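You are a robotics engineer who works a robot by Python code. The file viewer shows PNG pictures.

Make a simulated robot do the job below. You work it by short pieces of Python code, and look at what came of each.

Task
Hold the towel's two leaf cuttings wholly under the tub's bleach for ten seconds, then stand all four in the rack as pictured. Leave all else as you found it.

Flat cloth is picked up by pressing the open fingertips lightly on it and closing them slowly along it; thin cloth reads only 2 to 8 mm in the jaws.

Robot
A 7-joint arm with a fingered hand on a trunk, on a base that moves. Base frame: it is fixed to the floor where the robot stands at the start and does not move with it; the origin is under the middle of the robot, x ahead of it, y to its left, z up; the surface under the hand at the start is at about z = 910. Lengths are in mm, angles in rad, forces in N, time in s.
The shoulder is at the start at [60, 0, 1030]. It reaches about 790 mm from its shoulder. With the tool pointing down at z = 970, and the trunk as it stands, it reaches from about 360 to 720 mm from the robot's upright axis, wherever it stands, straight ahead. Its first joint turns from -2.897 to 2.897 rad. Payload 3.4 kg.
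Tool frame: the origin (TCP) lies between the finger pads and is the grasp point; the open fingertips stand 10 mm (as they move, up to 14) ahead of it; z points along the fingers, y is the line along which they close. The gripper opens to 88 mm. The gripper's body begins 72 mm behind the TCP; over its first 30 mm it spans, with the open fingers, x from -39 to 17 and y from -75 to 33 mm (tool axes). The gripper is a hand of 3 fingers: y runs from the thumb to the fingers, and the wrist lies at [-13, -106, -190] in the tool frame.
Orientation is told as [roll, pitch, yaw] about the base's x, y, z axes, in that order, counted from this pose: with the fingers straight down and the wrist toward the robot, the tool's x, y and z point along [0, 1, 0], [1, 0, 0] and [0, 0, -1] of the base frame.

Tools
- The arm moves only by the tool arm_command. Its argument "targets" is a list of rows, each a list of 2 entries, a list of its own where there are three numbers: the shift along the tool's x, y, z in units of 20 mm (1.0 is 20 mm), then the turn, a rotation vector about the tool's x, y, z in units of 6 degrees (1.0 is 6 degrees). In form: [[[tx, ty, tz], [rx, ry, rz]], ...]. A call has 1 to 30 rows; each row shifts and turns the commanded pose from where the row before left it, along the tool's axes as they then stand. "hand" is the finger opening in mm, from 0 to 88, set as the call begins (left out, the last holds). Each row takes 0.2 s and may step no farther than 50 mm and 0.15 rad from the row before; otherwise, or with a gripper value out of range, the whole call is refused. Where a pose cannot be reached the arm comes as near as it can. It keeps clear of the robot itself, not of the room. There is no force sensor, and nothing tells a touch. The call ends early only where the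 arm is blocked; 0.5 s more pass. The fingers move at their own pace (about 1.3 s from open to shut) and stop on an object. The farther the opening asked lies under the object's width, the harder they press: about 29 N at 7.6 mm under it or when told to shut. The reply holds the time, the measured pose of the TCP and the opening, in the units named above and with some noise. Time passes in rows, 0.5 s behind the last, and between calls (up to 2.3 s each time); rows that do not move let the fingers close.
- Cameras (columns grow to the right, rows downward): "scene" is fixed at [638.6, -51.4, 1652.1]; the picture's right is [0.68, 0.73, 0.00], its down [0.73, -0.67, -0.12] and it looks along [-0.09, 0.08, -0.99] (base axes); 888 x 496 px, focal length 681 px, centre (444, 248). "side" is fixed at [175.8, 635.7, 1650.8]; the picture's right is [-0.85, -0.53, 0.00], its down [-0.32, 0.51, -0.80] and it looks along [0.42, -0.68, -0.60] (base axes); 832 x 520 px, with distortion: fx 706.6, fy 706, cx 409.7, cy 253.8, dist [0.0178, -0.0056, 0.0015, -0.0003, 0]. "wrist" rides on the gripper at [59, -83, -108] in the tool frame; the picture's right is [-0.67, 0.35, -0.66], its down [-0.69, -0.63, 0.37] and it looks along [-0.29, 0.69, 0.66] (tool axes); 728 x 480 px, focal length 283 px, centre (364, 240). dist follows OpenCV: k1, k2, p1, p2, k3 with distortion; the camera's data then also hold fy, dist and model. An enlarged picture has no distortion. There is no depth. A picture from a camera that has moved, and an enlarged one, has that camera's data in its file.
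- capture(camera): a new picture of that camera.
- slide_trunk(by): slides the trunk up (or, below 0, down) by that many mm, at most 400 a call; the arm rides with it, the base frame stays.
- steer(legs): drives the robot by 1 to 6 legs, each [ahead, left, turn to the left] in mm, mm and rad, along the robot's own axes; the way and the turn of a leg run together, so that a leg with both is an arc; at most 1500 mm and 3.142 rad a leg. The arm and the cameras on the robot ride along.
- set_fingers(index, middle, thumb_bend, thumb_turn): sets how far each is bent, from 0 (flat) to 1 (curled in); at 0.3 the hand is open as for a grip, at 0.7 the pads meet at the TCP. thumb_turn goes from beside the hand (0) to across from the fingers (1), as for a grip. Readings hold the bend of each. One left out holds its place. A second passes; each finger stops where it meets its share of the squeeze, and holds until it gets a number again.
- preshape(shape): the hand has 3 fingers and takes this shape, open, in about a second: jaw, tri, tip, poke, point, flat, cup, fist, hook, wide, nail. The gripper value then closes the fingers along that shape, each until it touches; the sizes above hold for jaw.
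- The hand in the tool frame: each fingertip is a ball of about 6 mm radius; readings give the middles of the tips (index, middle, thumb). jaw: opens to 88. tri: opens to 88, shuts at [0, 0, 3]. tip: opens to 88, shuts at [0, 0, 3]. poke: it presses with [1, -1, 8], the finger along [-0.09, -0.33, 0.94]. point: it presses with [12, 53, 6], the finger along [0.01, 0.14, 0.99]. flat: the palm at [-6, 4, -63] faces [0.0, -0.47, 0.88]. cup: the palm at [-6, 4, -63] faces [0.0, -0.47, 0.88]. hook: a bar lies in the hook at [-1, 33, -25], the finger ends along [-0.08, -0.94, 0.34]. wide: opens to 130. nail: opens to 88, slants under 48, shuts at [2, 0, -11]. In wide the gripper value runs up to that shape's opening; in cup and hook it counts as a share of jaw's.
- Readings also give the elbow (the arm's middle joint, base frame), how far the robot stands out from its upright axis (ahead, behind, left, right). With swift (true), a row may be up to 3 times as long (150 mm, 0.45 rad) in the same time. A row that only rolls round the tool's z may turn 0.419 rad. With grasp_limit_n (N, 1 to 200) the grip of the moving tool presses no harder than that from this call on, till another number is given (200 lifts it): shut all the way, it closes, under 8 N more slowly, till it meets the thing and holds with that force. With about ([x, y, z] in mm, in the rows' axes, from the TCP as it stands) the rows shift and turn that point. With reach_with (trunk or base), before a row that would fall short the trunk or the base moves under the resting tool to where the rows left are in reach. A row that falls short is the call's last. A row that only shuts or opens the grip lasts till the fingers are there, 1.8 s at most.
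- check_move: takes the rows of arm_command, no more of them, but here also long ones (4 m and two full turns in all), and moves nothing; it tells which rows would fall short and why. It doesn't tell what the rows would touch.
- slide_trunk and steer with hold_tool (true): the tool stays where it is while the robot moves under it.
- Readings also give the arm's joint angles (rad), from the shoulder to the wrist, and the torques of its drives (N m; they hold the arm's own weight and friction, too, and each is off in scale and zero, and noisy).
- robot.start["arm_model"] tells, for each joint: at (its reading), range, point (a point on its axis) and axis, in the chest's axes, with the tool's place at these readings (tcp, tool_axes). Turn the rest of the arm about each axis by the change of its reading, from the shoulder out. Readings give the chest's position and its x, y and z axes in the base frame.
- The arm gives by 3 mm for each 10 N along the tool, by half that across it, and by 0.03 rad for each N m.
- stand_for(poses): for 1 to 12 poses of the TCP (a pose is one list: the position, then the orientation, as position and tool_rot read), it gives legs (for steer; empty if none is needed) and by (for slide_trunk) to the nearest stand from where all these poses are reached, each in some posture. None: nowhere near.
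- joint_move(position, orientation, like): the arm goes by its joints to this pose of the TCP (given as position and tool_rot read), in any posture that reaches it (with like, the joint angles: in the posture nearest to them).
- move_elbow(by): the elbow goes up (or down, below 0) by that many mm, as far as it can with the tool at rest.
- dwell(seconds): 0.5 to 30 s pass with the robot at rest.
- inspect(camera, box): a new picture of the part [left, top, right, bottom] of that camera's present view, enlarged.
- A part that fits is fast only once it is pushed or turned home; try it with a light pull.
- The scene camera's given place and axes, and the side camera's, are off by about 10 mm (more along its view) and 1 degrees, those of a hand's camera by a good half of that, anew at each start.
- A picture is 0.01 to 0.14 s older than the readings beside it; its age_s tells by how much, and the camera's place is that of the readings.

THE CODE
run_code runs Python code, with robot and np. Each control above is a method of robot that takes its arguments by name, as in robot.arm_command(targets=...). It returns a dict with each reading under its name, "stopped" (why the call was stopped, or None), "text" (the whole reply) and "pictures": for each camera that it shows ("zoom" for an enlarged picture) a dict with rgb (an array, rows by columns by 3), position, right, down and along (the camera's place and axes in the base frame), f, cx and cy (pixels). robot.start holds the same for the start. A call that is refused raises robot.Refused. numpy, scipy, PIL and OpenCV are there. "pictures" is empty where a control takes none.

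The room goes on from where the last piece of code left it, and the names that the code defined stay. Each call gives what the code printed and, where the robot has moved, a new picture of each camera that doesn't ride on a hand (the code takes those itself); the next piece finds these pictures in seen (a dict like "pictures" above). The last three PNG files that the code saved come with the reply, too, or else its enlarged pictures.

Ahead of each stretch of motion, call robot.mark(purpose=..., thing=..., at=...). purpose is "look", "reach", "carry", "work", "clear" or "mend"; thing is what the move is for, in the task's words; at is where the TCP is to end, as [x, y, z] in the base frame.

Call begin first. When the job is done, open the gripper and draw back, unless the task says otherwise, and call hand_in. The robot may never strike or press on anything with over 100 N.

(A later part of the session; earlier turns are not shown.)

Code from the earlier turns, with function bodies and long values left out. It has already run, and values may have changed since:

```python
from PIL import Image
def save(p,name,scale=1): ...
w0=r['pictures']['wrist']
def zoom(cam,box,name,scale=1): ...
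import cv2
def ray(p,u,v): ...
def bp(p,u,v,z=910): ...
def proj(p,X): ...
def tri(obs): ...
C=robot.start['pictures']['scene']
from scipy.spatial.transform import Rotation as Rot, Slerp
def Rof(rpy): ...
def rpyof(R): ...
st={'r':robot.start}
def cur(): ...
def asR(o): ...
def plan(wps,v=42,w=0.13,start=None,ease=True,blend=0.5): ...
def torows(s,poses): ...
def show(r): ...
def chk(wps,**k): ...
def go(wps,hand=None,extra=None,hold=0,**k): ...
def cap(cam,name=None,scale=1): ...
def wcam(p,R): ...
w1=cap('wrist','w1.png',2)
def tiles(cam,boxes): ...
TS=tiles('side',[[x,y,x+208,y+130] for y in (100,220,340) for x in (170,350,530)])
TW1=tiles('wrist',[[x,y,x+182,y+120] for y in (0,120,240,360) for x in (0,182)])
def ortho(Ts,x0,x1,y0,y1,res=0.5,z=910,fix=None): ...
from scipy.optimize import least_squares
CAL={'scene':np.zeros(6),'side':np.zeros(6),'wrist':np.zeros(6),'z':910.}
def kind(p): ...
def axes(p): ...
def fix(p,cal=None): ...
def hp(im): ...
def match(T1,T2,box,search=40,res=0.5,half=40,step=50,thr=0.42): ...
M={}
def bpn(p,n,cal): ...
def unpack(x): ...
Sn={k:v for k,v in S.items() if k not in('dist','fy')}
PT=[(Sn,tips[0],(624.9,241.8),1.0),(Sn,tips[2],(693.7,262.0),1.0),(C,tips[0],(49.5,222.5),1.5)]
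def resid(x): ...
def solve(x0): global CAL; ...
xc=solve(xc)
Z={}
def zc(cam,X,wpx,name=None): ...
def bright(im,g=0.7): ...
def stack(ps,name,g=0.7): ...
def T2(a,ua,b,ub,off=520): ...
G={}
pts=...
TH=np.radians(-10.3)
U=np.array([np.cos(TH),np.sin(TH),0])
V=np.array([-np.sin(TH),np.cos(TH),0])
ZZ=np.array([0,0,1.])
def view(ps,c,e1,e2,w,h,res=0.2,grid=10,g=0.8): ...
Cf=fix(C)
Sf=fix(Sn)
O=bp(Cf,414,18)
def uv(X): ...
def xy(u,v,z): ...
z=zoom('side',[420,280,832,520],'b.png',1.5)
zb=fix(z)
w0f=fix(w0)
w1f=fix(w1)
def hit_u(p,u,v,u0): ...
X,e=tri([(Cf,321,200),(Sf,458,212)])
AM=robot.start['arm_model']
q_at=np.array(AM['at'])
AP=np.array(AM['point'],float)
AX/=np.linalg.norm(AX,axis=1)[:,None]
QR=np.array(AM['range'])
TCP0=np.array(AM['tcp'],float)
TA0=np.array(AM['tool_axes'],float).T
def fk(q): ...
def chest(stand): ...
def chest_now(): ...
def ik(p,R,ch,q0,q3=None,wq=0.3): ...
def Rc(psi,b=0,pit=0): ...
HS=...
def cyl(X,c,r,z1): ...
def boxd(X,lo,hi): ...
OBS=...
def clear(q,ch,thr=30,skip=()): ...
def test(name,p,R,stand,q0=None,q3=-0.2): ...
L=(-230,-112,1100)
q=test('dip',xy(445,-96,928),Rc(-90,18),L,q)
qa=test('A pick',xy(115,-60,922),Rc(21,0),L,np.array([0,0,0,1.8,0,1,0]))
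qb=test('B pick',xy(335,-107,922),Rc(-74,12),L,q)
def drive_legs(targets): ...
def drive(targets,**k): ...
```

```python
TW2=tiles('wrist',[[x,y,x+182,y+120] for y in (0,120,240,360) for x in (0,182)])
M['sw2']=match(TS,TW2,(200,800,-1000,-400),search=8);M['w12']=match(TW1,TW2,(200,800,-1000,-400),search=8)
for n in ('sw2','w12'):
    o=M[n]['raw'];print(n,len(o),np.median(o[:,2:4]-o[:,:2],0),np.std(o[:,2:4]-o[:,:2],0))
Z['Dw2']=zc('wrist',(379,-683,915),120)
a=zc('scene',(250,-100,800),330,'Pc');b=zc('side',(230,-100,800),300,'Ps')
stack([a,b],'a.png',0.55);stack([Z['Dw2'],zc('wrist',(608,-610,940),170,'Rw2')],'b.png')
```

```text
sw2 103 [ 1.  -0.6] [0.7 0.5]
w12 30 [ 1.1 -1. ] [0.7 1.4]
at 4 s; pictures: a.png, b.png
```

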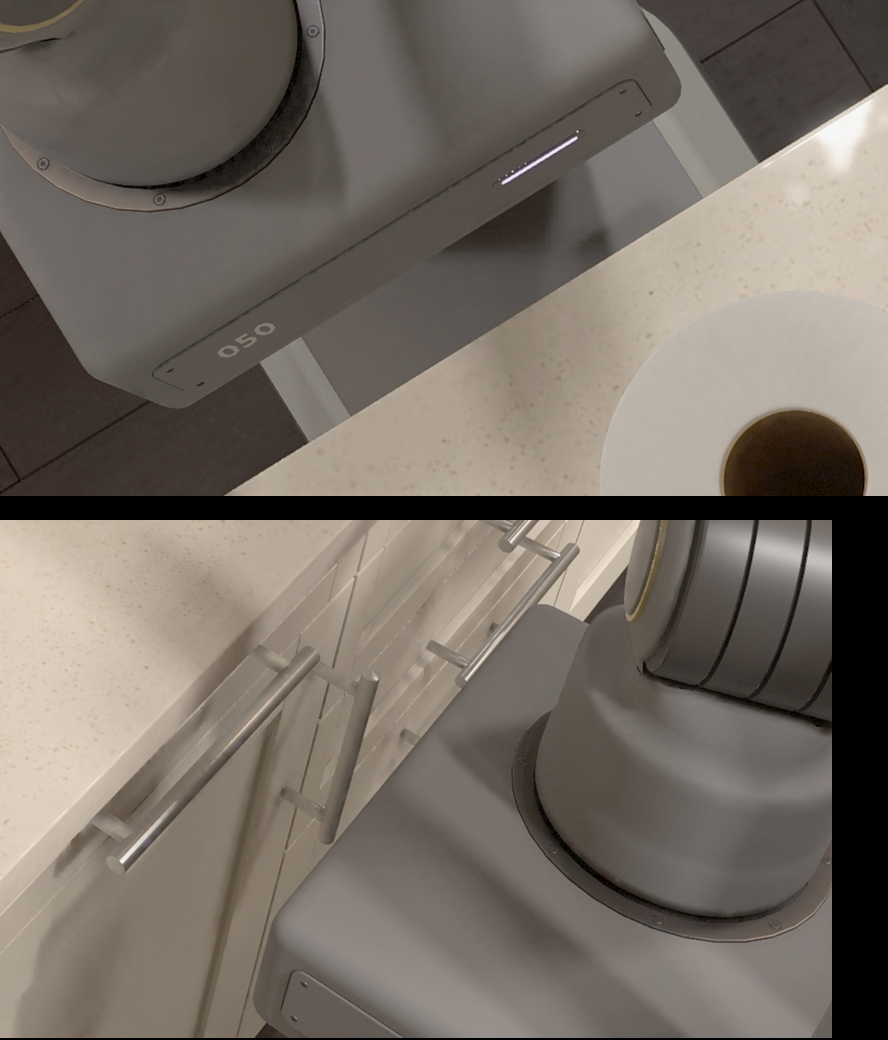

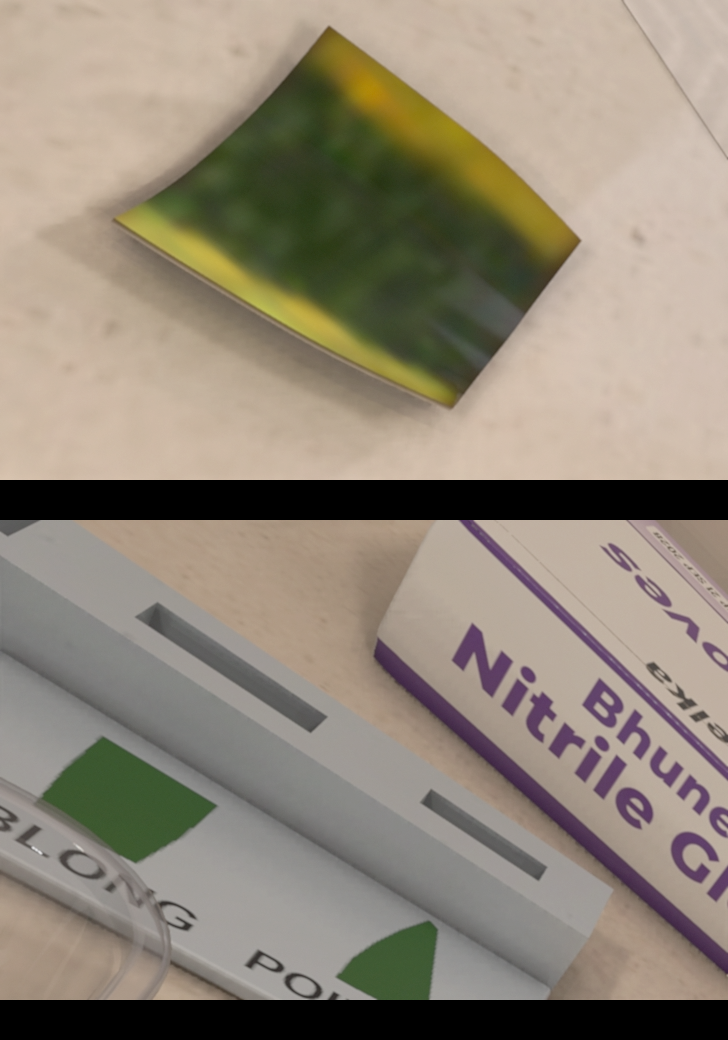

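```python
def localize(Ts,refs,box,search=5,verbose=True,**k):
    """per-view pose correction of wrist tiles against reference tiles on the counter"""
    ms=[match(R_,Ts,box,search=search,**k) for R_ in refs];ms=[m for m in ms if len(m['raw'])]
    X=np.vstack([bpn(m['p1'],m['n1'],CAL) for m in ms]);N=np.vstack([m['n2'] for m in ms]);q=fix(Ts[0]);A_=axes(q)
    def f(c):
        B_=Rot.from_rotvec(c[3:]/300).as_matrix()@A_;d=N@B_.T;o=q['position']+c[:3];e=((o+d*((CAL['z']-o[2])/d[:,2:]))-X)[:,:2].ravel()/0.3
        return np.r_[np.sign(e)*np.sqrt(2*np.log1p(e*e/2)),c/1.5]
    s=least_squares(f,np.zeros(6));c=s.x
    if verbose: print('localize n',len(X),'c',np.round(c,2).tolist(),'med res',np.round(np.median(np.abs(s.fun[:-6]))*0.3,2))
    def ap(p):
        p=dict(fix(p));Q=Rot.from_rotvec(c[3:]/300).as_matrix();p.update(position=p['position']+c[:3],right=Q@p['right'],down=Q@p['down'],along=Q@p['along']);return p
    return ap
ap2=localize(TW2,[TS,TW1],(200,800,-1000,-400))
for k,obs in dict(tl=[(ap2(Z['Dw2']),329,26),(fix(Z['Dw']),314,25),(fix(Z['Ds']),167,218)],bl=[(ap2(Z['Dw2']),581,240),(fix(Z['Dw']),479,224),(fix(Z['Ds']),430,151)],tr=[(ap2(Z['Dw2']),113,220),(fix(Z['Dw']),213,205)],br=[(ap2(Z['Dw2']),453,407),(fix(Z['Ds']),604,257)]).items():
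    X,e=tri(obs);G['D'][k]=X;print(k,uv(X),np.round(e,2))
g=G['D'];print('wb',np.linalg.norm(g['bl']-g['br']),'wt',np.linalg.norm(g['tl']-g['tr']),'len',np.linalg.norm((g['tl']+g['tr']-g['bl']-g['br'])/2))
q=ap2(Z['Rw2'])
for n,cs in dict(s3=[(157,602),(136,616),(327,716),(312,731)],s4=[(430,789),(420,802),(547,866),(540,879)]).items():
    P=np.array([uv(bp(q,u,v-520,941.7)) for u,v in cs]);print(n,P[:,:2].round(1).tolist(),P.mean(0))
for a,b in [((159,199),(523,762)),((313,31),(657,919))]:
    print('screw',T2('Pc',a,'Ps',b))
X,e=T2('Pc',(159,199),'Ps',(523,762));
print('platform',[uv(bp(fix(Z['Pc']),u,v,X[2]-3)) for u,v in [(100,375),(150,360),(630,70),(660,45)]],[uv(bp(fix(Z['Ps']),u,v-520,X[2]-3)) for u,v in [(280,915),(530,610)]])
```

```text
localize n 136 c [-0.44, 1.08, 0.71, -0.08, 0.65, -0.15] med res 0.17
tl [ 173.9 -816.   919.7] [0.3 0.2 0.4]
bl [ 150.7 -866.5  920. ] [0.3 0.2 0.2]
tr [ 126.7 -799.3  920.3] [0.1 0.1]
br [ 113.3 -853.5  920.1] [0.2 0.2]
wb 39.61953552117211 wt 50.10573276033889 len 55.472622727057654
s3 [[358.1, -668.3], [346.9, -668.4], [358.1, -708.9], [347.3, -708.9]] [ 352.6 -688.6  941.7]
s4 [[356.3, -737.0], [347.5, -737.1], [356.9, -771.4], [348.5, -771.6]] [ 352.3 -754.3  941.7]
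screw (array([ 186.2, -164. ,  846.6]), np.float64(18.616259137028706))
screw (array([130.2, -81.9, 832.2]), np.float64(15.955566397177552))
platform [array([-103.4, -435.9,  843.6]), array([ -97.3, -413.9,  843.6]), array([ -95.8, -164.2,  843.6]), array([ -98.5, -146.6,  843.6])] [array([ -86.4, -172.9,  843.6]), array([ -86.3, -445.9,  843.6])]
at 4 s; pictures: none, as the robot has not moved
```

```python
def leafframe(g):
    t=(g['tl']+g['tr'])/2;b=(g['bl']+g['br'])/2;d=b-t;d[2]=0;d/=np.linalg.norm(d);c=(t+b)/2
    return c,d,np.degrees(np.arctan2(d@V,d@U))
def tipsw(r=None):
    r=r or st['r'];return np.array(r['position'])+np.array(r['fingertips'])@Rof(r['tool_rot']).T
cD,dD,psD=leafframe(G['D']);print(uv(cD),psD)
RD=Rc(psD,10);x0=np.cross(ZZ,dD)
pinch=cD+14.5*x0;pinch[2]=918.0
pD=pinch-RD@np.array([0,0,6.0])
wps=[(pD+np.array([-25,0,90]),Rc(psD+12,8)),(pD+30*ZZ,RD,30)]
chk(wps)
robot.mark(purpose='reach',thing='square leaf cutting',at=pD.tolist())
r=go(wps,hand=72)
print(r['fingertips'],r['bend']);print([uv(t) for t in tipsw()],uv(pD+30*ZZ),uv(r['position']))
w3=cap('wrist','w3.png',2)
z=zc('side',pD+40*ZZ,150);save(z,'a.png')
```

```text
[ 141.2 -833.8  920. ] -109.24857560474197
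14 every row is in reach
fingertips at the last pose, as now bent (base frame): [[372.0, -734.0, 952.0], [360.0, -728.0, 949.0], [417.0, -645.0, 952.0]]
t 7.4 pos [391.2, -689.7, 950.6] rot [0.176, -0.005, -2.085] gap 72.4 stopped None 
 q [0.38, 1.044, -1.011, 0.988, 0.426, 0.899, 0.955] elbow [310.8, -275.9, 1146.1] base [69.9, -116.3, -0.178] trunk [-503.0, 87.0]
[[5.0, 41.7, 2.5], [-9.4, 42.2, 3.6], [0.1, -43.2, 3.9]] [0.37, 0.37, 0.37, 0.98]
[array([ 145.7, -880. ,  949.2]), array([ 132.4, -875.9,  945.6]), array([ 169.3, -798.3,  946.6])] [ 153.9 -838.3  953.9] [ 154.4 -838.9  950.6]
at 7 s; pictures: scene, side, w3.png, a.png
```

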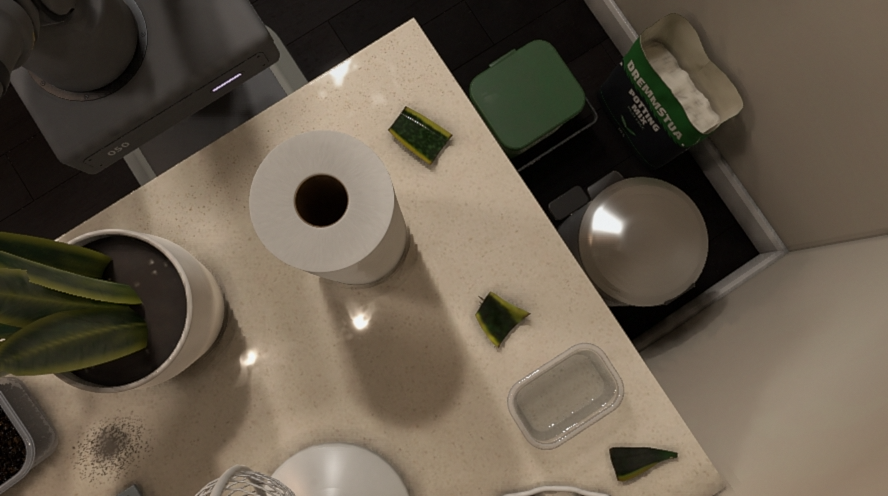

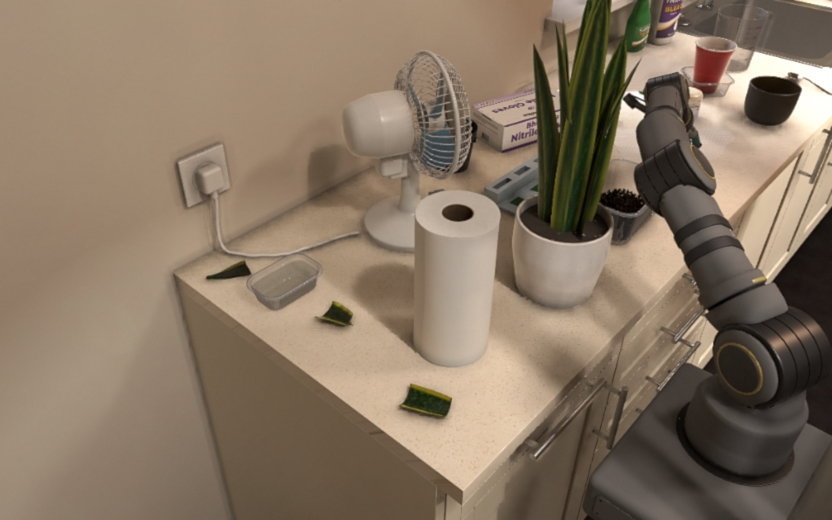

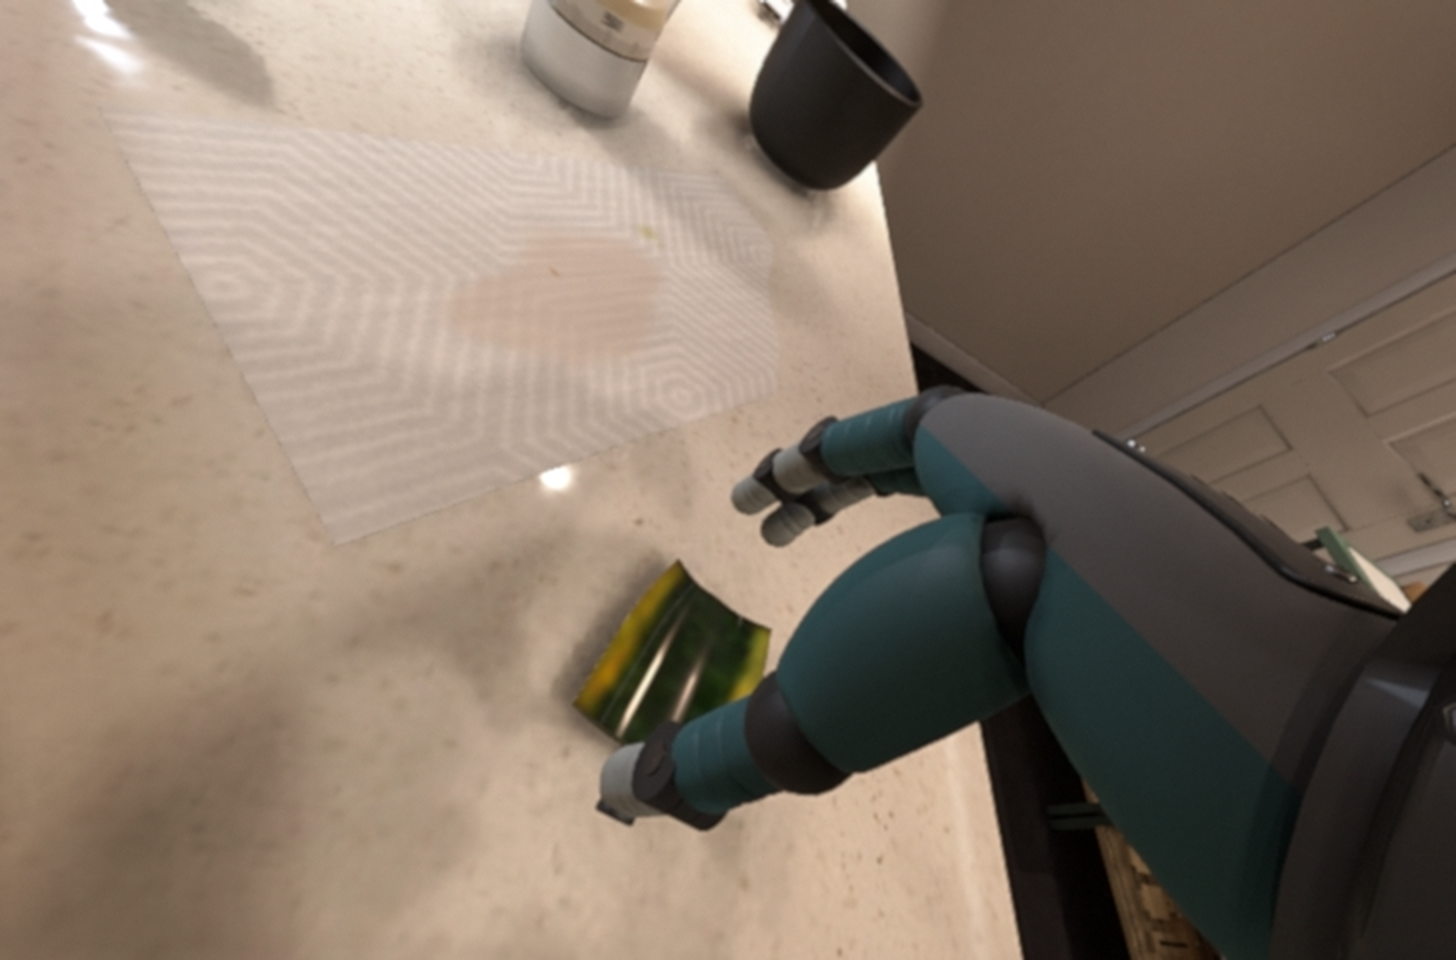

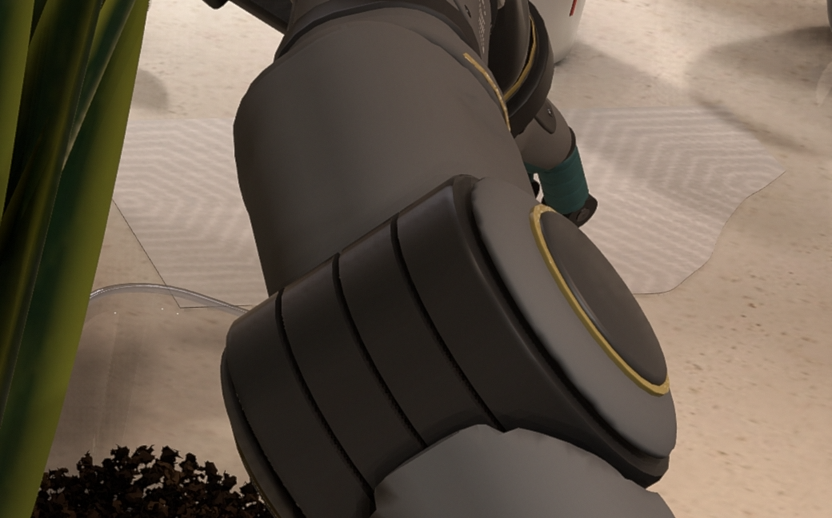

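```python
def mark(p,pts,name=None,g=0.8,col=(255,0,0),rad=None):
    im=bright(p['rgb'],g).copy();q=fix(p)
    for X in pts:
        u,v=proj(q,X);rr=3 if rad is None else int(rad*q['f']/((np.array(X)-q['position'])@q['along']))
        cv2.circle(im,(int(round(u)),int(round(v))),rr,col,1)
    return im
rr=robot.capture(camera='wrist');print(rr.keys());print(rr['text'])
zt_=robot.inspect(camera='wrist',box=[260,225,440,425])['pictures']['zoom']
im=mark(zt_,G['D'].values());q=dict(zt_);q['rgb']=im;im=mark(q,tipsw(),g=1,col=(0,255,0),rad=6)
Image.fromarray(im).resize((1456,960),Image.LANCZOS).save('a.png')
def jac(q):
    p,R,pts=fk(q);J=np.zeros((6,7));Rr=np.eye(3)
    for i in range(7):
        a=Rr@AX[i];J[:3,i]=np.cross(a,p-pts[i])/1000;J[3:,i]=a;Rr=Rr@Rot.from_rotvec(AX[i]*(q[i]-q_at[i])).as_matrix()
    return J,p,R
def track(q,poses,ch,W=np.ones(7)):
    c,Rc_=ch;out=[];q=np.array(q,float)
    for P,Q in poses:
        for it in range(12):
            J,p,R=jac(q);e=np.r_[(Rc_.T@(P-c)-p)/1000,Rot.from_matrix(Rc_.T@Q@R.T).as_rotvec()]
            e*=min(1,0.05/max(np.linalg.norm(e),1e-9));Wi=np.diag(1/W);q=np.clip(q+Wi@J.T@np.linalg.solve(J@Wi@J.T+1e-5*np.eye(6),e),QR[:,0],QR[:,1])
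        J,p,R=jac(q);out.append((q.copy(),np.linalg.norm(Rc_.T@(P-c)-p)))
    return out
s,ps=plan(wps,start=(np.array([271.9,-692.0,1111.1]),Rof([0.004,-0.251,-0.576])))
print(np.round(track([1.21,0.667,-0.321,0.864,1.007,1.22,-1.178],ps,chest_now())[-1][0],2).tolist(),st['r']['joint angles'])
```

```text
dict_keys(['stopped', 'text', 'taken', 'pictures'])
taken
[0.37, 1.04, -1.03, 1.0, 0.46, 0.91, 0.94] [0.38, 1.044, -1.011, 0.988, 0.426, 0.899, 0.955]
at 7 s; pictures: a.png
```

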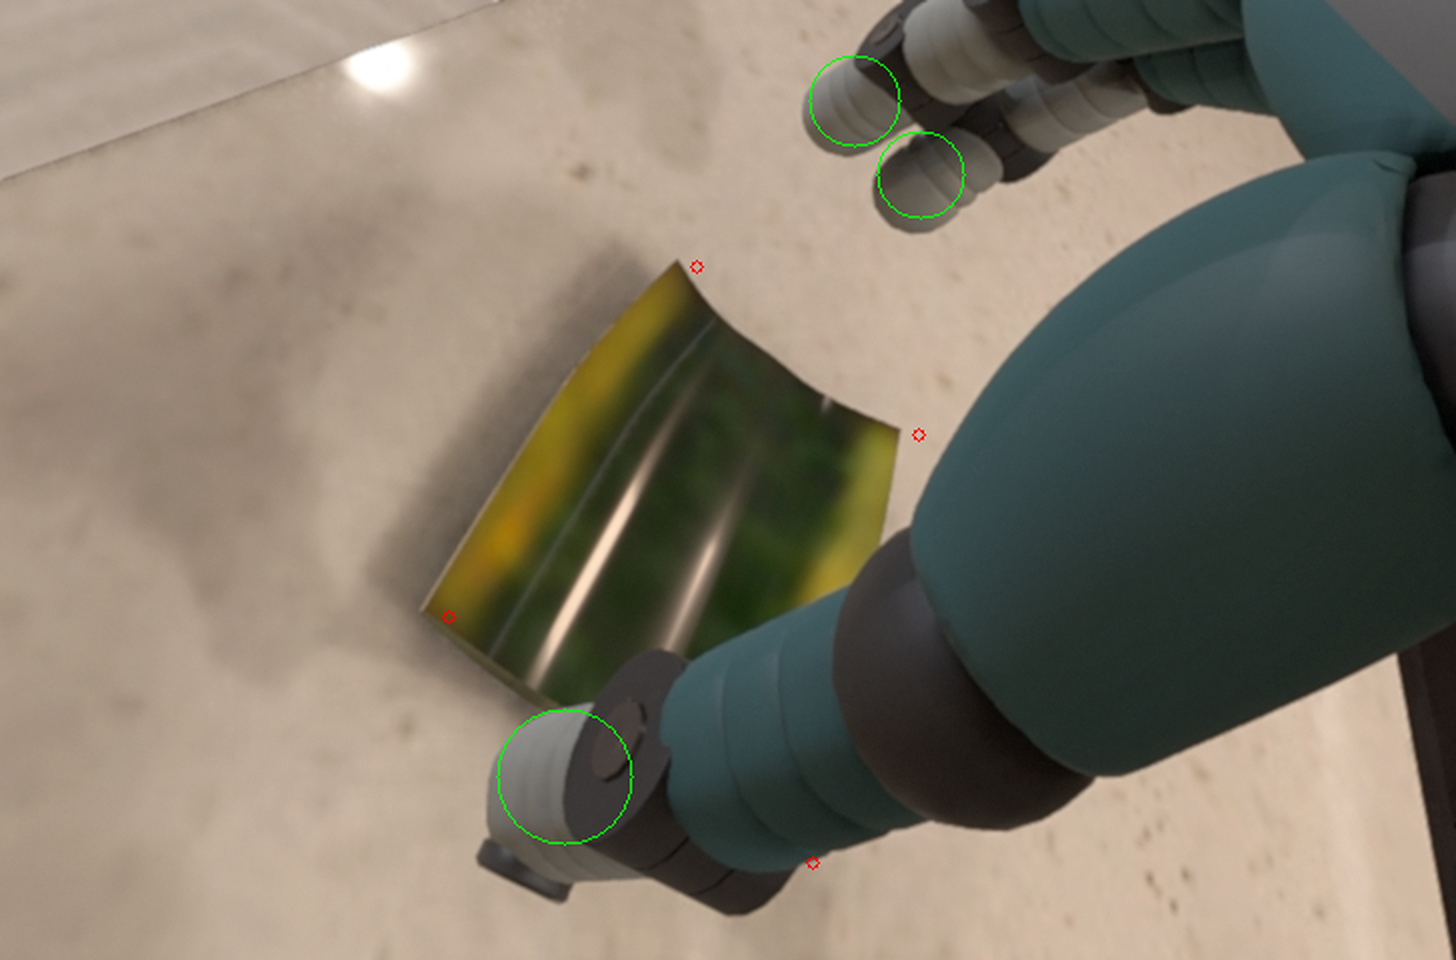

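```python
TW3=tiles('wrist',[[x,y,x+243,y+160] for y in (0,160,320) for x in (0,243)])
print([np.round(t['position'],2).tolist() for t in TW3[:3]],np.round(w3['position'],2).tolist())
bx=(200,700,-1000,-500)
for n,a in dict(s3=TS,w13=TW1,w23=TW2).items():
    M[n]=match(a,TW3,bx,search=8);o=M[n]['raw'];print(n,len(o),np.median(o[:,2:4]-o[:,:2],0),np.std(o[:,2:4]-o[:,:2],0))
tw=tipsw()
PT+= [(zt_,tw[0],(851/2,107/2),3.0),(zt_,tw[1],(919/2,186/2),3.0)]
def vkey(p): return None if kind(p)!='wrist' else tuple(np.round(np.array(p['position'])/6).astype(int)) 
VIEWS=[]
def vid(p):
    if kind(p)!='wrist': return None
    for i,q in enumerate(VIEWS):
        if np.linalg.norm(q['position']-p['position'])<1.5 and np.linalg.norm(q['along']-p['along'])<0.01: return i
    VIEWS.append(p);return len(VIEWS)-1
def solve2():
    global CAL,xc
    ids={n:(vid(m['p1']),vid(m['p2'])) for n,m in M.items()};nv=len(VIEWS)
    def one(p,n,cal,c):
        q=fix(p,cal);A_=axes(q);o=q['position']
        if c is not None:
            Q=Rot.from_rotvec(c[3:]*0.002).as_matrix();A_=Q@A_;o=o+c[:3]*0.6
        d=n@A_.T;return o+d*((cal['z']-o[2])/d[:,2:])
    def f(x):
        cal=unpack(x[:19]);cs=x[19:].reshape(-1,6);r=[x[:19]*2,x[19:]*3]
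        for n,m in M.items():
            if len(m['raw'])==0: continue
            a,b=ids[n];e=(one(m['p1'],m['n1'],cal,None if a is None else cs[a])-one(m['p2'],m['n2'],cal,None if b is None else cs[b]))[:,:2].ravel()/0.4
            r.append(np.sign(e)*np.sqrt(2*np.log1p(e*e/2)))
        for p,X,uv_,s in PT: r.append((proj(fix(p,cal),X)-uv_)/s*3)
        return np.concatenate(r)
    s=least_squares(f,np.r_[xc,np.zeros(6*nv)]);xc=s.x[:19];CAL=unpack(xc)
    print(np.round(xc,2).tolist(),CAL['z']);print(np.round(s.x[19:].reshape(-1,6),1));print([np.round(proj(fix(p),X)-uv_,1).tolist() for p,X,uv_,s_ in PT])
solve2()
Cf=fix(C);Sf=fix(Sn);print('corner',bp(Cf,414,18,CAL['z']),O)
q=fix(zt_);print([uv(bp(q,u/2,v/2,CAL['z']+10)) for u,v in [(423,608),(678,260),(900,430)]],[uv(G['D'][k]) for k in ('tl','bl','br')])
print(T2('Dw',(314,25),'Ds',(167,738)),G['D']['tl'])
```

```text
[[467.6, -635.5, 1068.1], [467.6, -635.5, 1068.1], [467.6, -635.5, 1068.1]] [467.6, -635.5, 1068.1]
s3 88 [ 3.  -0.6] [1.3 1. ]
w13 10 [ 3.2 -0.7] [0.4 0.4]
w23 68 [ 1.9 -0. ] [1.3 0.9]
[1.56, 0.99, -0.42, -1.58, 1.23, 0.78, -0.15, -0.39, 0.57, -0.12, 0.18, -0.54, -0.17, -1.15, 0.49, 0.83, 0.14, -1.08, -0.08] 909.7726264474238
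[[ 0.3 -0.2 -0.4 -0.3 -0.5 -0.3]
 [-0.5  0.1  0.5  0.2  0.4  0.2]
 [ 0.  -0.1  0.1  0.   0.  -0.3]
 [-0.2  0.2 -0.2  0.2  0.1  0.3]]
[[-0.7, 0.3], [1.0, -0.0], [-0.3, -0.1], [0.0, -0.1], [-0.6, -1.9]]
corner [389.7 165.6 909.8] [389.3 163.2   0. ]
[array([ 176.6, -817.1,  919.8]), array([ 153.1, -867.9,  919.8]), array([ 115.6, -854.6,  919.8])] [array([ 173.9, -816. ,  919.7]), array([ 150.7, -866.5,  920. ]), array([ 113.3, -853.5,  920.1])]
(array([ 416.7, -672.2,  919.1]), np.float64(0.03916652913478996)) [ 414.5 -670.7  919.7]
at 7 s; pictures: 130_zoom.png, 131_zoom.png, 132_zoom.png
```

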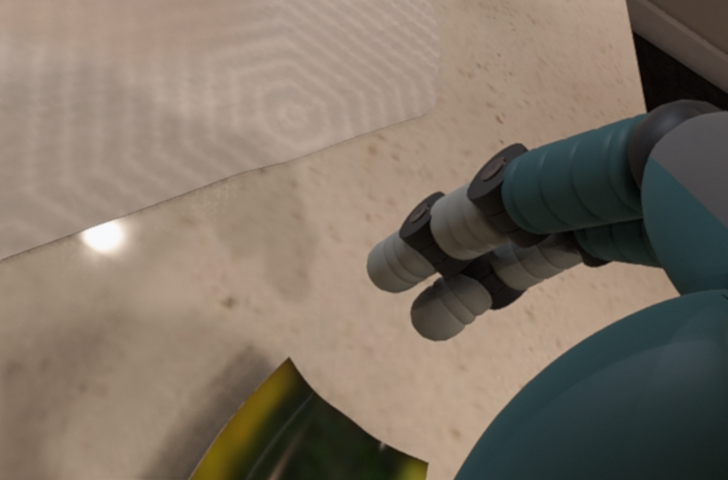

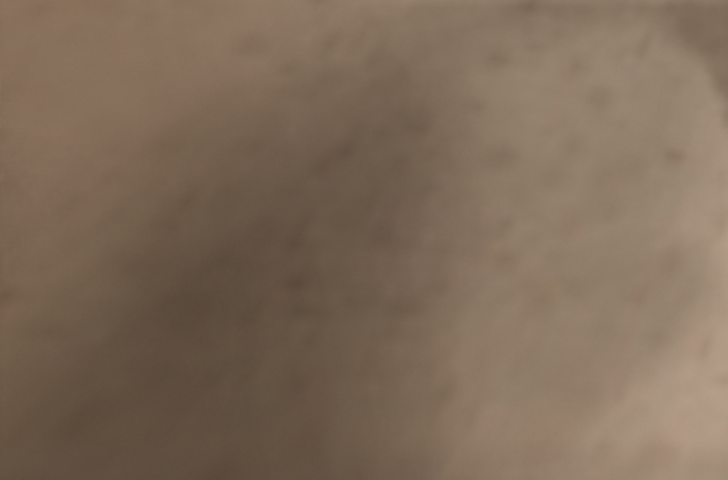

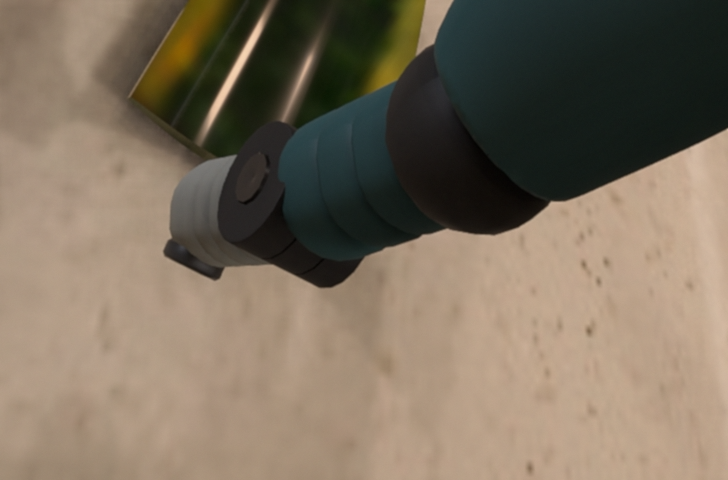

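```python
for k in G['D']: G['D'][k]=G['D'][k]+2.5*U-1.2*V-0.2*ZZ
def retri():
    for n,d in pts.items():
        for k,(a,b) in d.items(): G[n][k]=T2(n+'c',a,n+'s',b)[0]
retri()
cD,dD,psD=leafframe(G['D']);RD=Rc(psD,10);x0=np.cross(ZZ,dD)
pD=cD+13*x0;pD[2]=922.8
r=go([(pD,RD,12)],hold=1)
print(uv(pD),uv(r['position']),[uv(t) for t in tipsw()],r['joint torques'])
```

```text
t 8.7 pos [391.6, -689.1, 925.0] rot [0.175, 0.002, -2.085] gap 72.4 stopped None 
 q [0.379, 1.073, -0.988, 1.018, 0.438, 0.85, 0.963] elbow [316.4, -277.6, 1139.9] base [69.9, -116.3, -0.178] trunk [-503.0, 87.0]
[ 155.9 -839.3  922.8] [ 154.6 -838.2  925. ] [array([ 146. , -879.3,  923.3]), array([ 132.6, -875.2,  919.7]), array([ 169.6, -797.6,  921.3])] [-0.01, -12.36, -3.99, -3.15, -0.19, -0.47, 0.01]
at 9 s; pictures: scene, side
```

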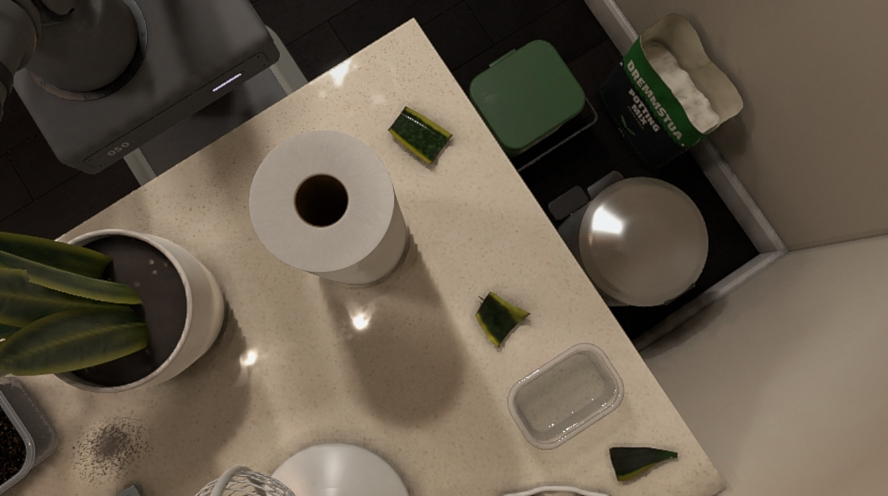

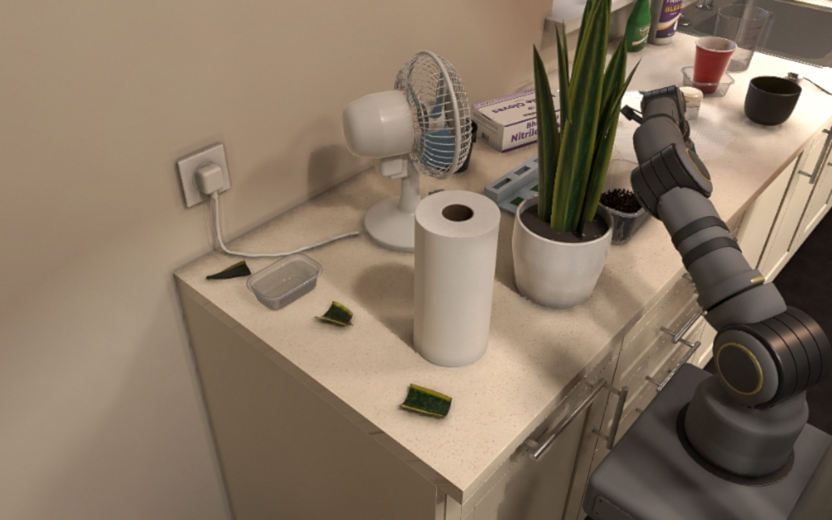

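```python
r=go([(pD-0.3*ZZ,RD,12)],ease=False)
print(uv(r['position']))
def grip(hand=0,n=None,rows=1):
    kw={} if n is None else {'grasp_limit_n':n}
    r=robot.arm_command(targets=[[[0,0,0],[0,0,0]]]*rows,hand=hand,**kw);st['r']=r;show(r);print(r['fingertips'],r['bend'],[uv(t) for t in tipsw()]);return r
r=grip(0,6)
def wz(name='a.png',box=(260,225,440,425),pts=(),tips=True):
    z=robot.inspect(camera='wrist',box=list(box))['pictures']['zoom'];q=dict(z);q['rgb']=mark(z,pts)
    im=mark(q,tipsw() if tips else [],g=1,col=(0,255,0),rad=6)
    Image.fromarray(im).resize((1456,960),Image.LANCZOS).save(name);return z
zD1=wz(pts=G['D'].values())
```

```text
t 9.2 pos [394.3, -691.6, 923.1] rot [0.175, 0.002, -2.085] gap 72.4 stopped None 
 q [0.386, 1.084, -0.986, 1.004, 0.438, 0.852, 0.969] elbow [315.8, -278.8, 1135.5] base [69.9, -116.3, -0.178] trunk [-503.0, 87.0]
[ 157.7 -840.2  923.1]
t 10.7 pos [394.2, -691.7, 923.3] rot [0.175, 0.002, -2.085] gap 50.5 stopped None 
 q [0.386, 1.084, -0.986, 1.004, 0.438, 0.852, 0.969] elbow [315.8, -278.8, 1135.5] base [69.9, -116.3, -0.178] trunk [-503.0, 87.0]
[[5.1, 29.6, 3.2], [-8.4, 24.0, 2.7], [-0.3, -35.9, 3.4]] [0.48, 0.54, 0.43, 0.99] [array([ 153.2, -870.1,  921. ]), array([ 142.4, -860.4,  919.1]), array([ 169.7, -806.5,  920. ])]
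at 11 s; pictures: scene, side, a.png
```

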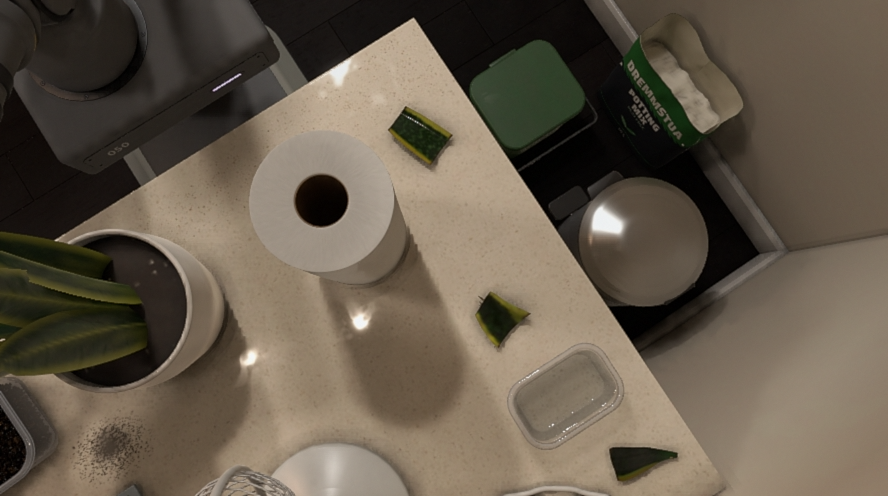

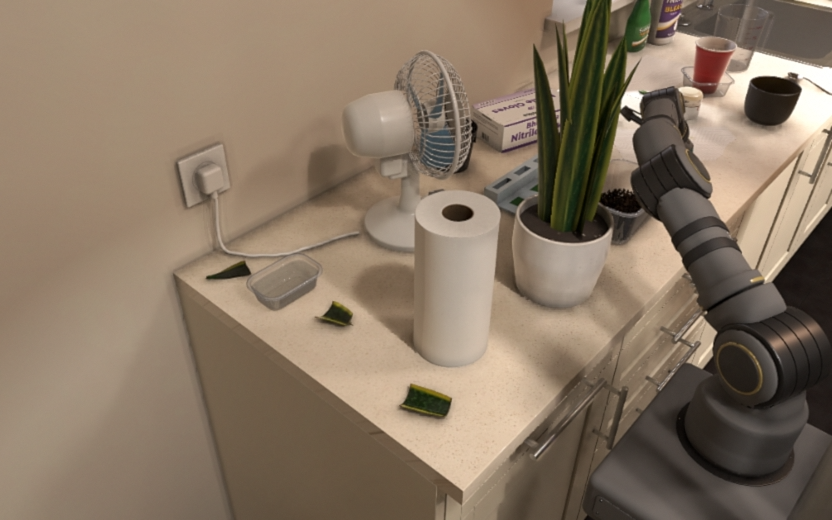

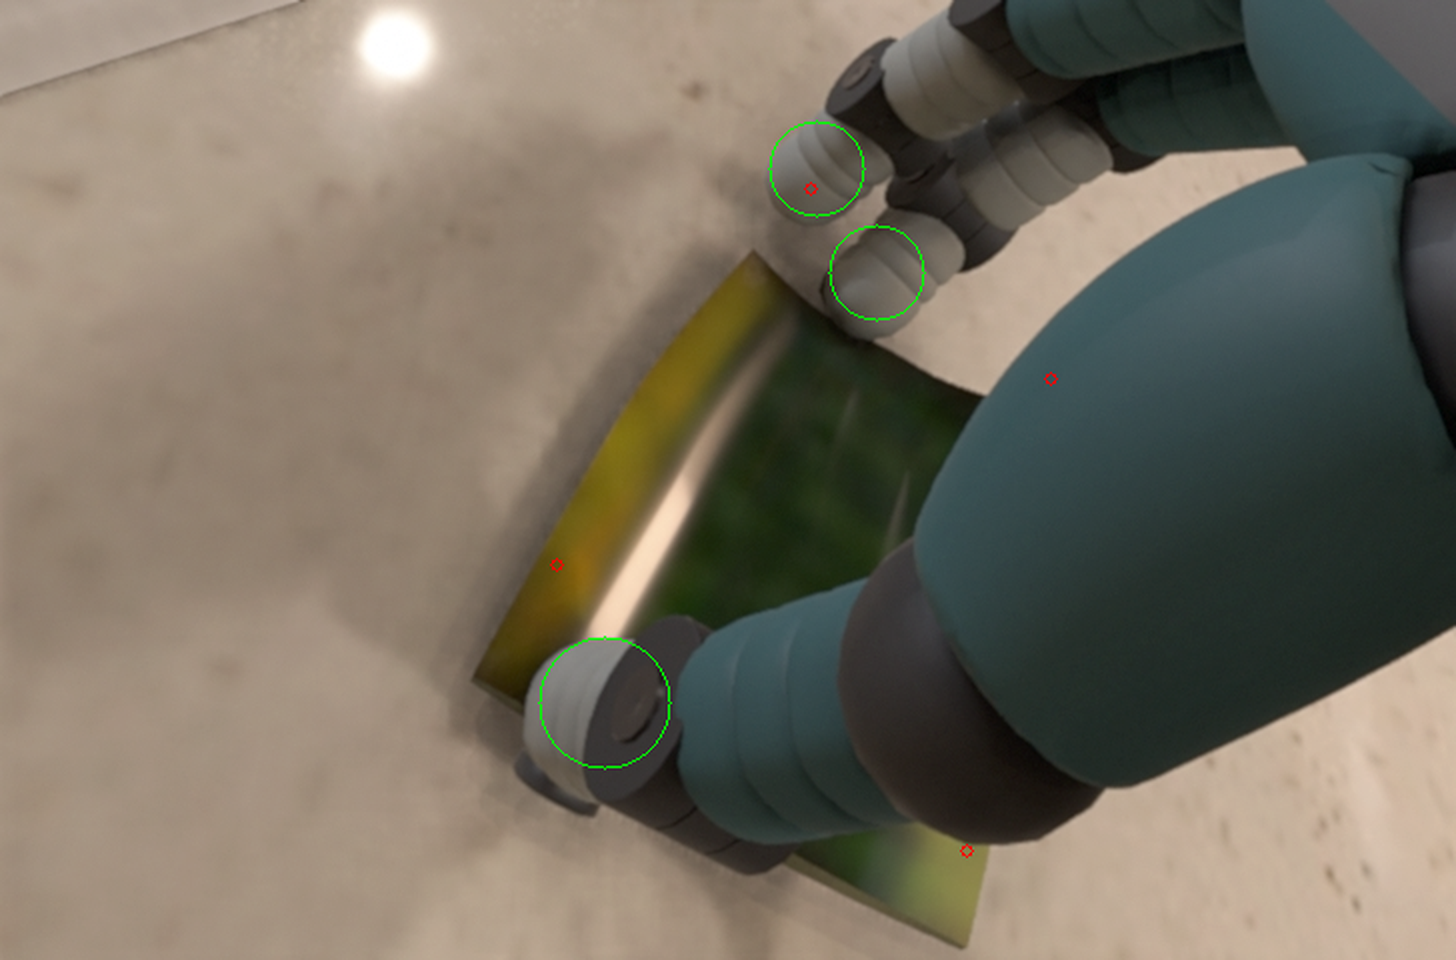

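```python
def pnp(obs,model,R_init=None,t_init=None,prior=None):
    """obs: list of (camera, key, u, v); model: dict of 3D points. Returns moved points."""
    c0=np.mean([model[k] for k in model if k in('tl','tr','bl','br')],0)
    R_init=np.eye(3) if R_init is None else R_init;t_init=c0 if t_init is None else t_init
    def mv(x): 
        Q=Rot.from_rotvec(x[3:]/30).as_matrix()@R_init;return {k:Q@(X-c0)+t_init+x[:3] for k,X in model.items()},Q
    def f(x):
        m,_=mv(x);r=[]
        for p,k,u,v in obs:
            q=fix(p);r+=list((proj(q,m[k])-(u,v))*((m[k]-q['position'])@q['along'])/q['f'])
        return np.r_[r,x*(0.01 if prior is None else np.array(prior))]
    s=least_squares(f,np.zeros(6));m,Q=mv(s.x);print('pnp res mm',np.round(s.fun[:-6],2).tolist(),'x',np.round(s.x,2).tolist());return m
m=pnp([(zD1,'tl',473/2,679/2),(zD1,'bl',754/2,250/2),(zD1,'tr',965/2,947/2)],G['D'],prior=[0.01,0.01,0.2,0.1,0.1,0.01])
p,R=cur()
for k in m: print(k,uv(m[k]),R.T@(m[k]-p))
z=robot.inspect(camera='wrist',box=[270,320,400,405])['pictures']['zoom'];Image.fromarray(bright(z['rgb'])).resize((1456,960),Image.LANCZOS).save('a.png')
z=robot.inspect(camera='wrist',box=[330,220,451,300])['pictures']['zoom'];Image.fromarray(bright(z['rgb'])).resize((1456,960),Image.LANCZOS).save('b.png')
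```

```text
pnp res mm [0.18, -0.01, -0.09, -0.0, -0.12, 0.04] x [6.61, 8.18, 1.29, 2.61, 5.5, 0.68]
tl [ 180.5 -807.1  915.4] [  9.1 -38.9   9.7]
bl [ 158.7 -858.2  917.5] [ 5.7 16.6  6.9]
tr [ 134.  -791.7  926.1] [-37.3 -38.1  -9.4]
br [ 121.7 -846.2  925.5] [-31.1  17.4  -7.7]
at 11 s; pictures: a.png, b.png
```

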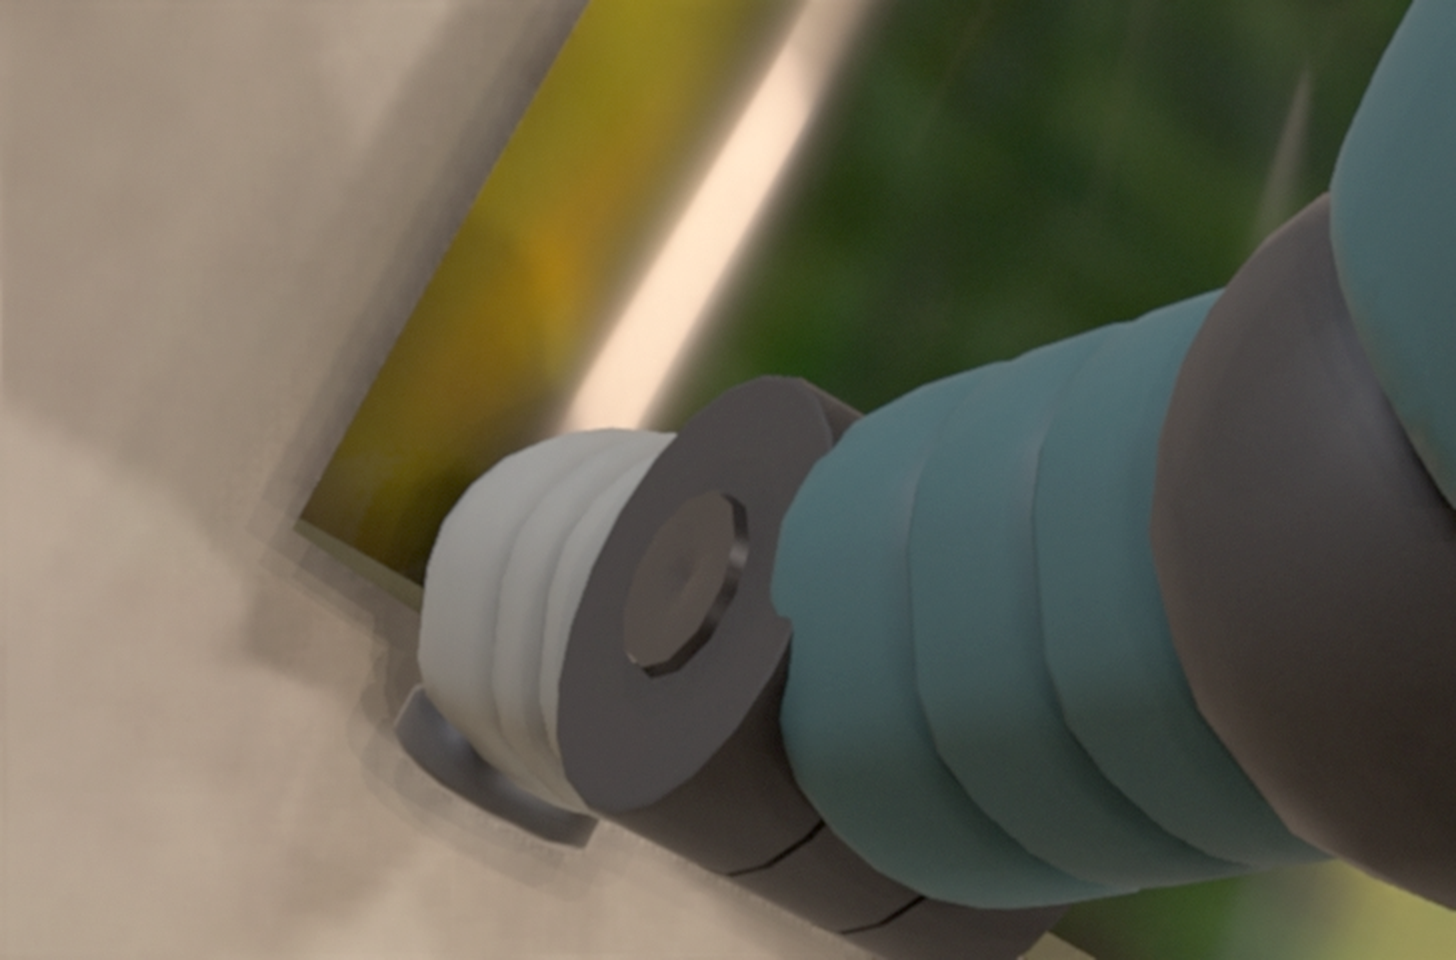

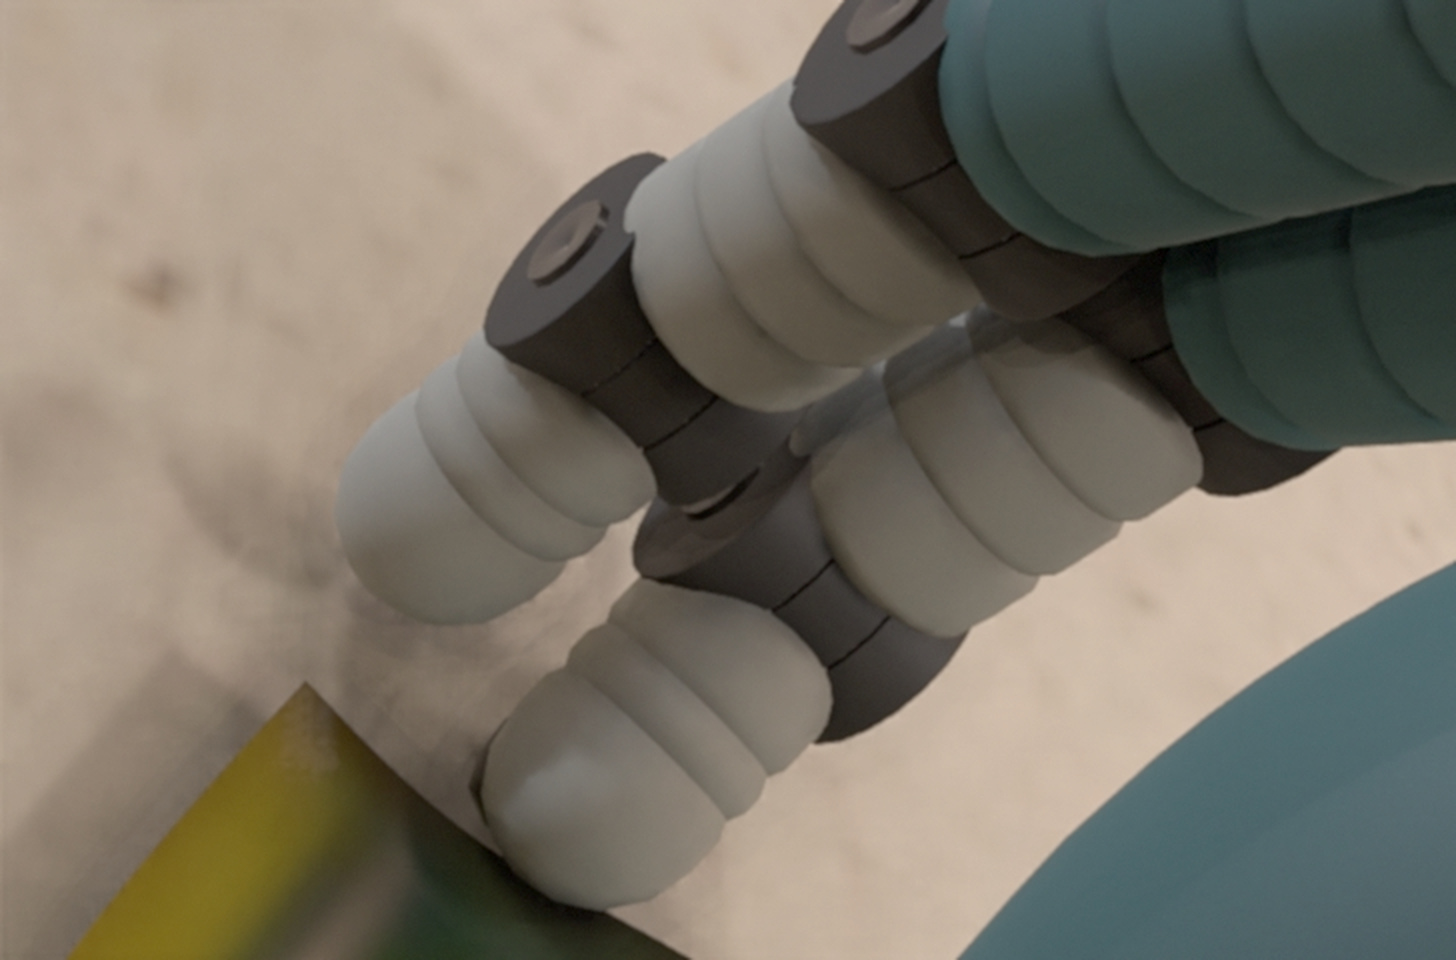

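```python
st['cmd']=None
def go(wps,hand=None,extra=None,hold=0,sync=False,quiet=False,**k):
    start=None if (sync or st.get('cmd') is None) else st['cmd']
    s,ps=plan(wps,start=start,**k);rows=torows(s,ps)+[[[0,0,0],[0,0,0]]]*hold
    kw=dict(extra or {})
    if hand is not None: kw['hand']=hand
    st['cmd']=ps[-1]
    for i in range(0,len(rows),30):
        r=robot.arm_command(targets=rows[i:i+30],**kw);st['r']=r
        if r['stopped']: print(r['text']);st['cmd']=None;break
    if not quiet:
        show(r);print(' uv',uv(r['position']),'err',uv(r['position'])-uv(ps[-1][0]),'rot err',np.degrees(Rot.from_matrix(Rof(r['tool_rot'])@ps[-1][1].T).as_rotvec()),'tips',[uv(t).round(1).tolist() for t in tipsw()])
    return r
c2,d2,ps2=leafframe(m);print(uv(c2),ps2)
p=c2-2*np.cross(ZZ,d2);p[2]=923.5
robot.mark(purpose='mend',thing='square leaf cutting',at=[p[0],p[1],920])
p0,R_=cur()
r=go([(p0,R_,1),(p0+0.3*ZZ,R_,0.1),(p,Rc(ps2,5),6)],hand=76)
zD2=wz(pts=m.values())
```

```text
[ 148.7 -825.8  921.1] -107.86784055658732
t 13.2 pos [386.9, -672.5, 923.1] rot [0.089, -0.001, -2.069] gap 75.5 stopped None 
 q [0.335, 1.063, -1.007, 1.058, 0.393, 0.89, 0.937] elbow [322.3, -271.2, 1139.5] base [69.9, -116.3, -0.178] trunk [-503.0, 87.0]
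 uv [ 147.1 -822.7  923.1] err [ 0.2  2.5 -0.4] rot err [-0.1 -0.1 -0.4] tips [[138.9, -866.1, 920.5], [124.4, -861.7, 918.9], [161.1, -780.8, 920.7]]
at 13 s; pictures: scene, side, a.png
```

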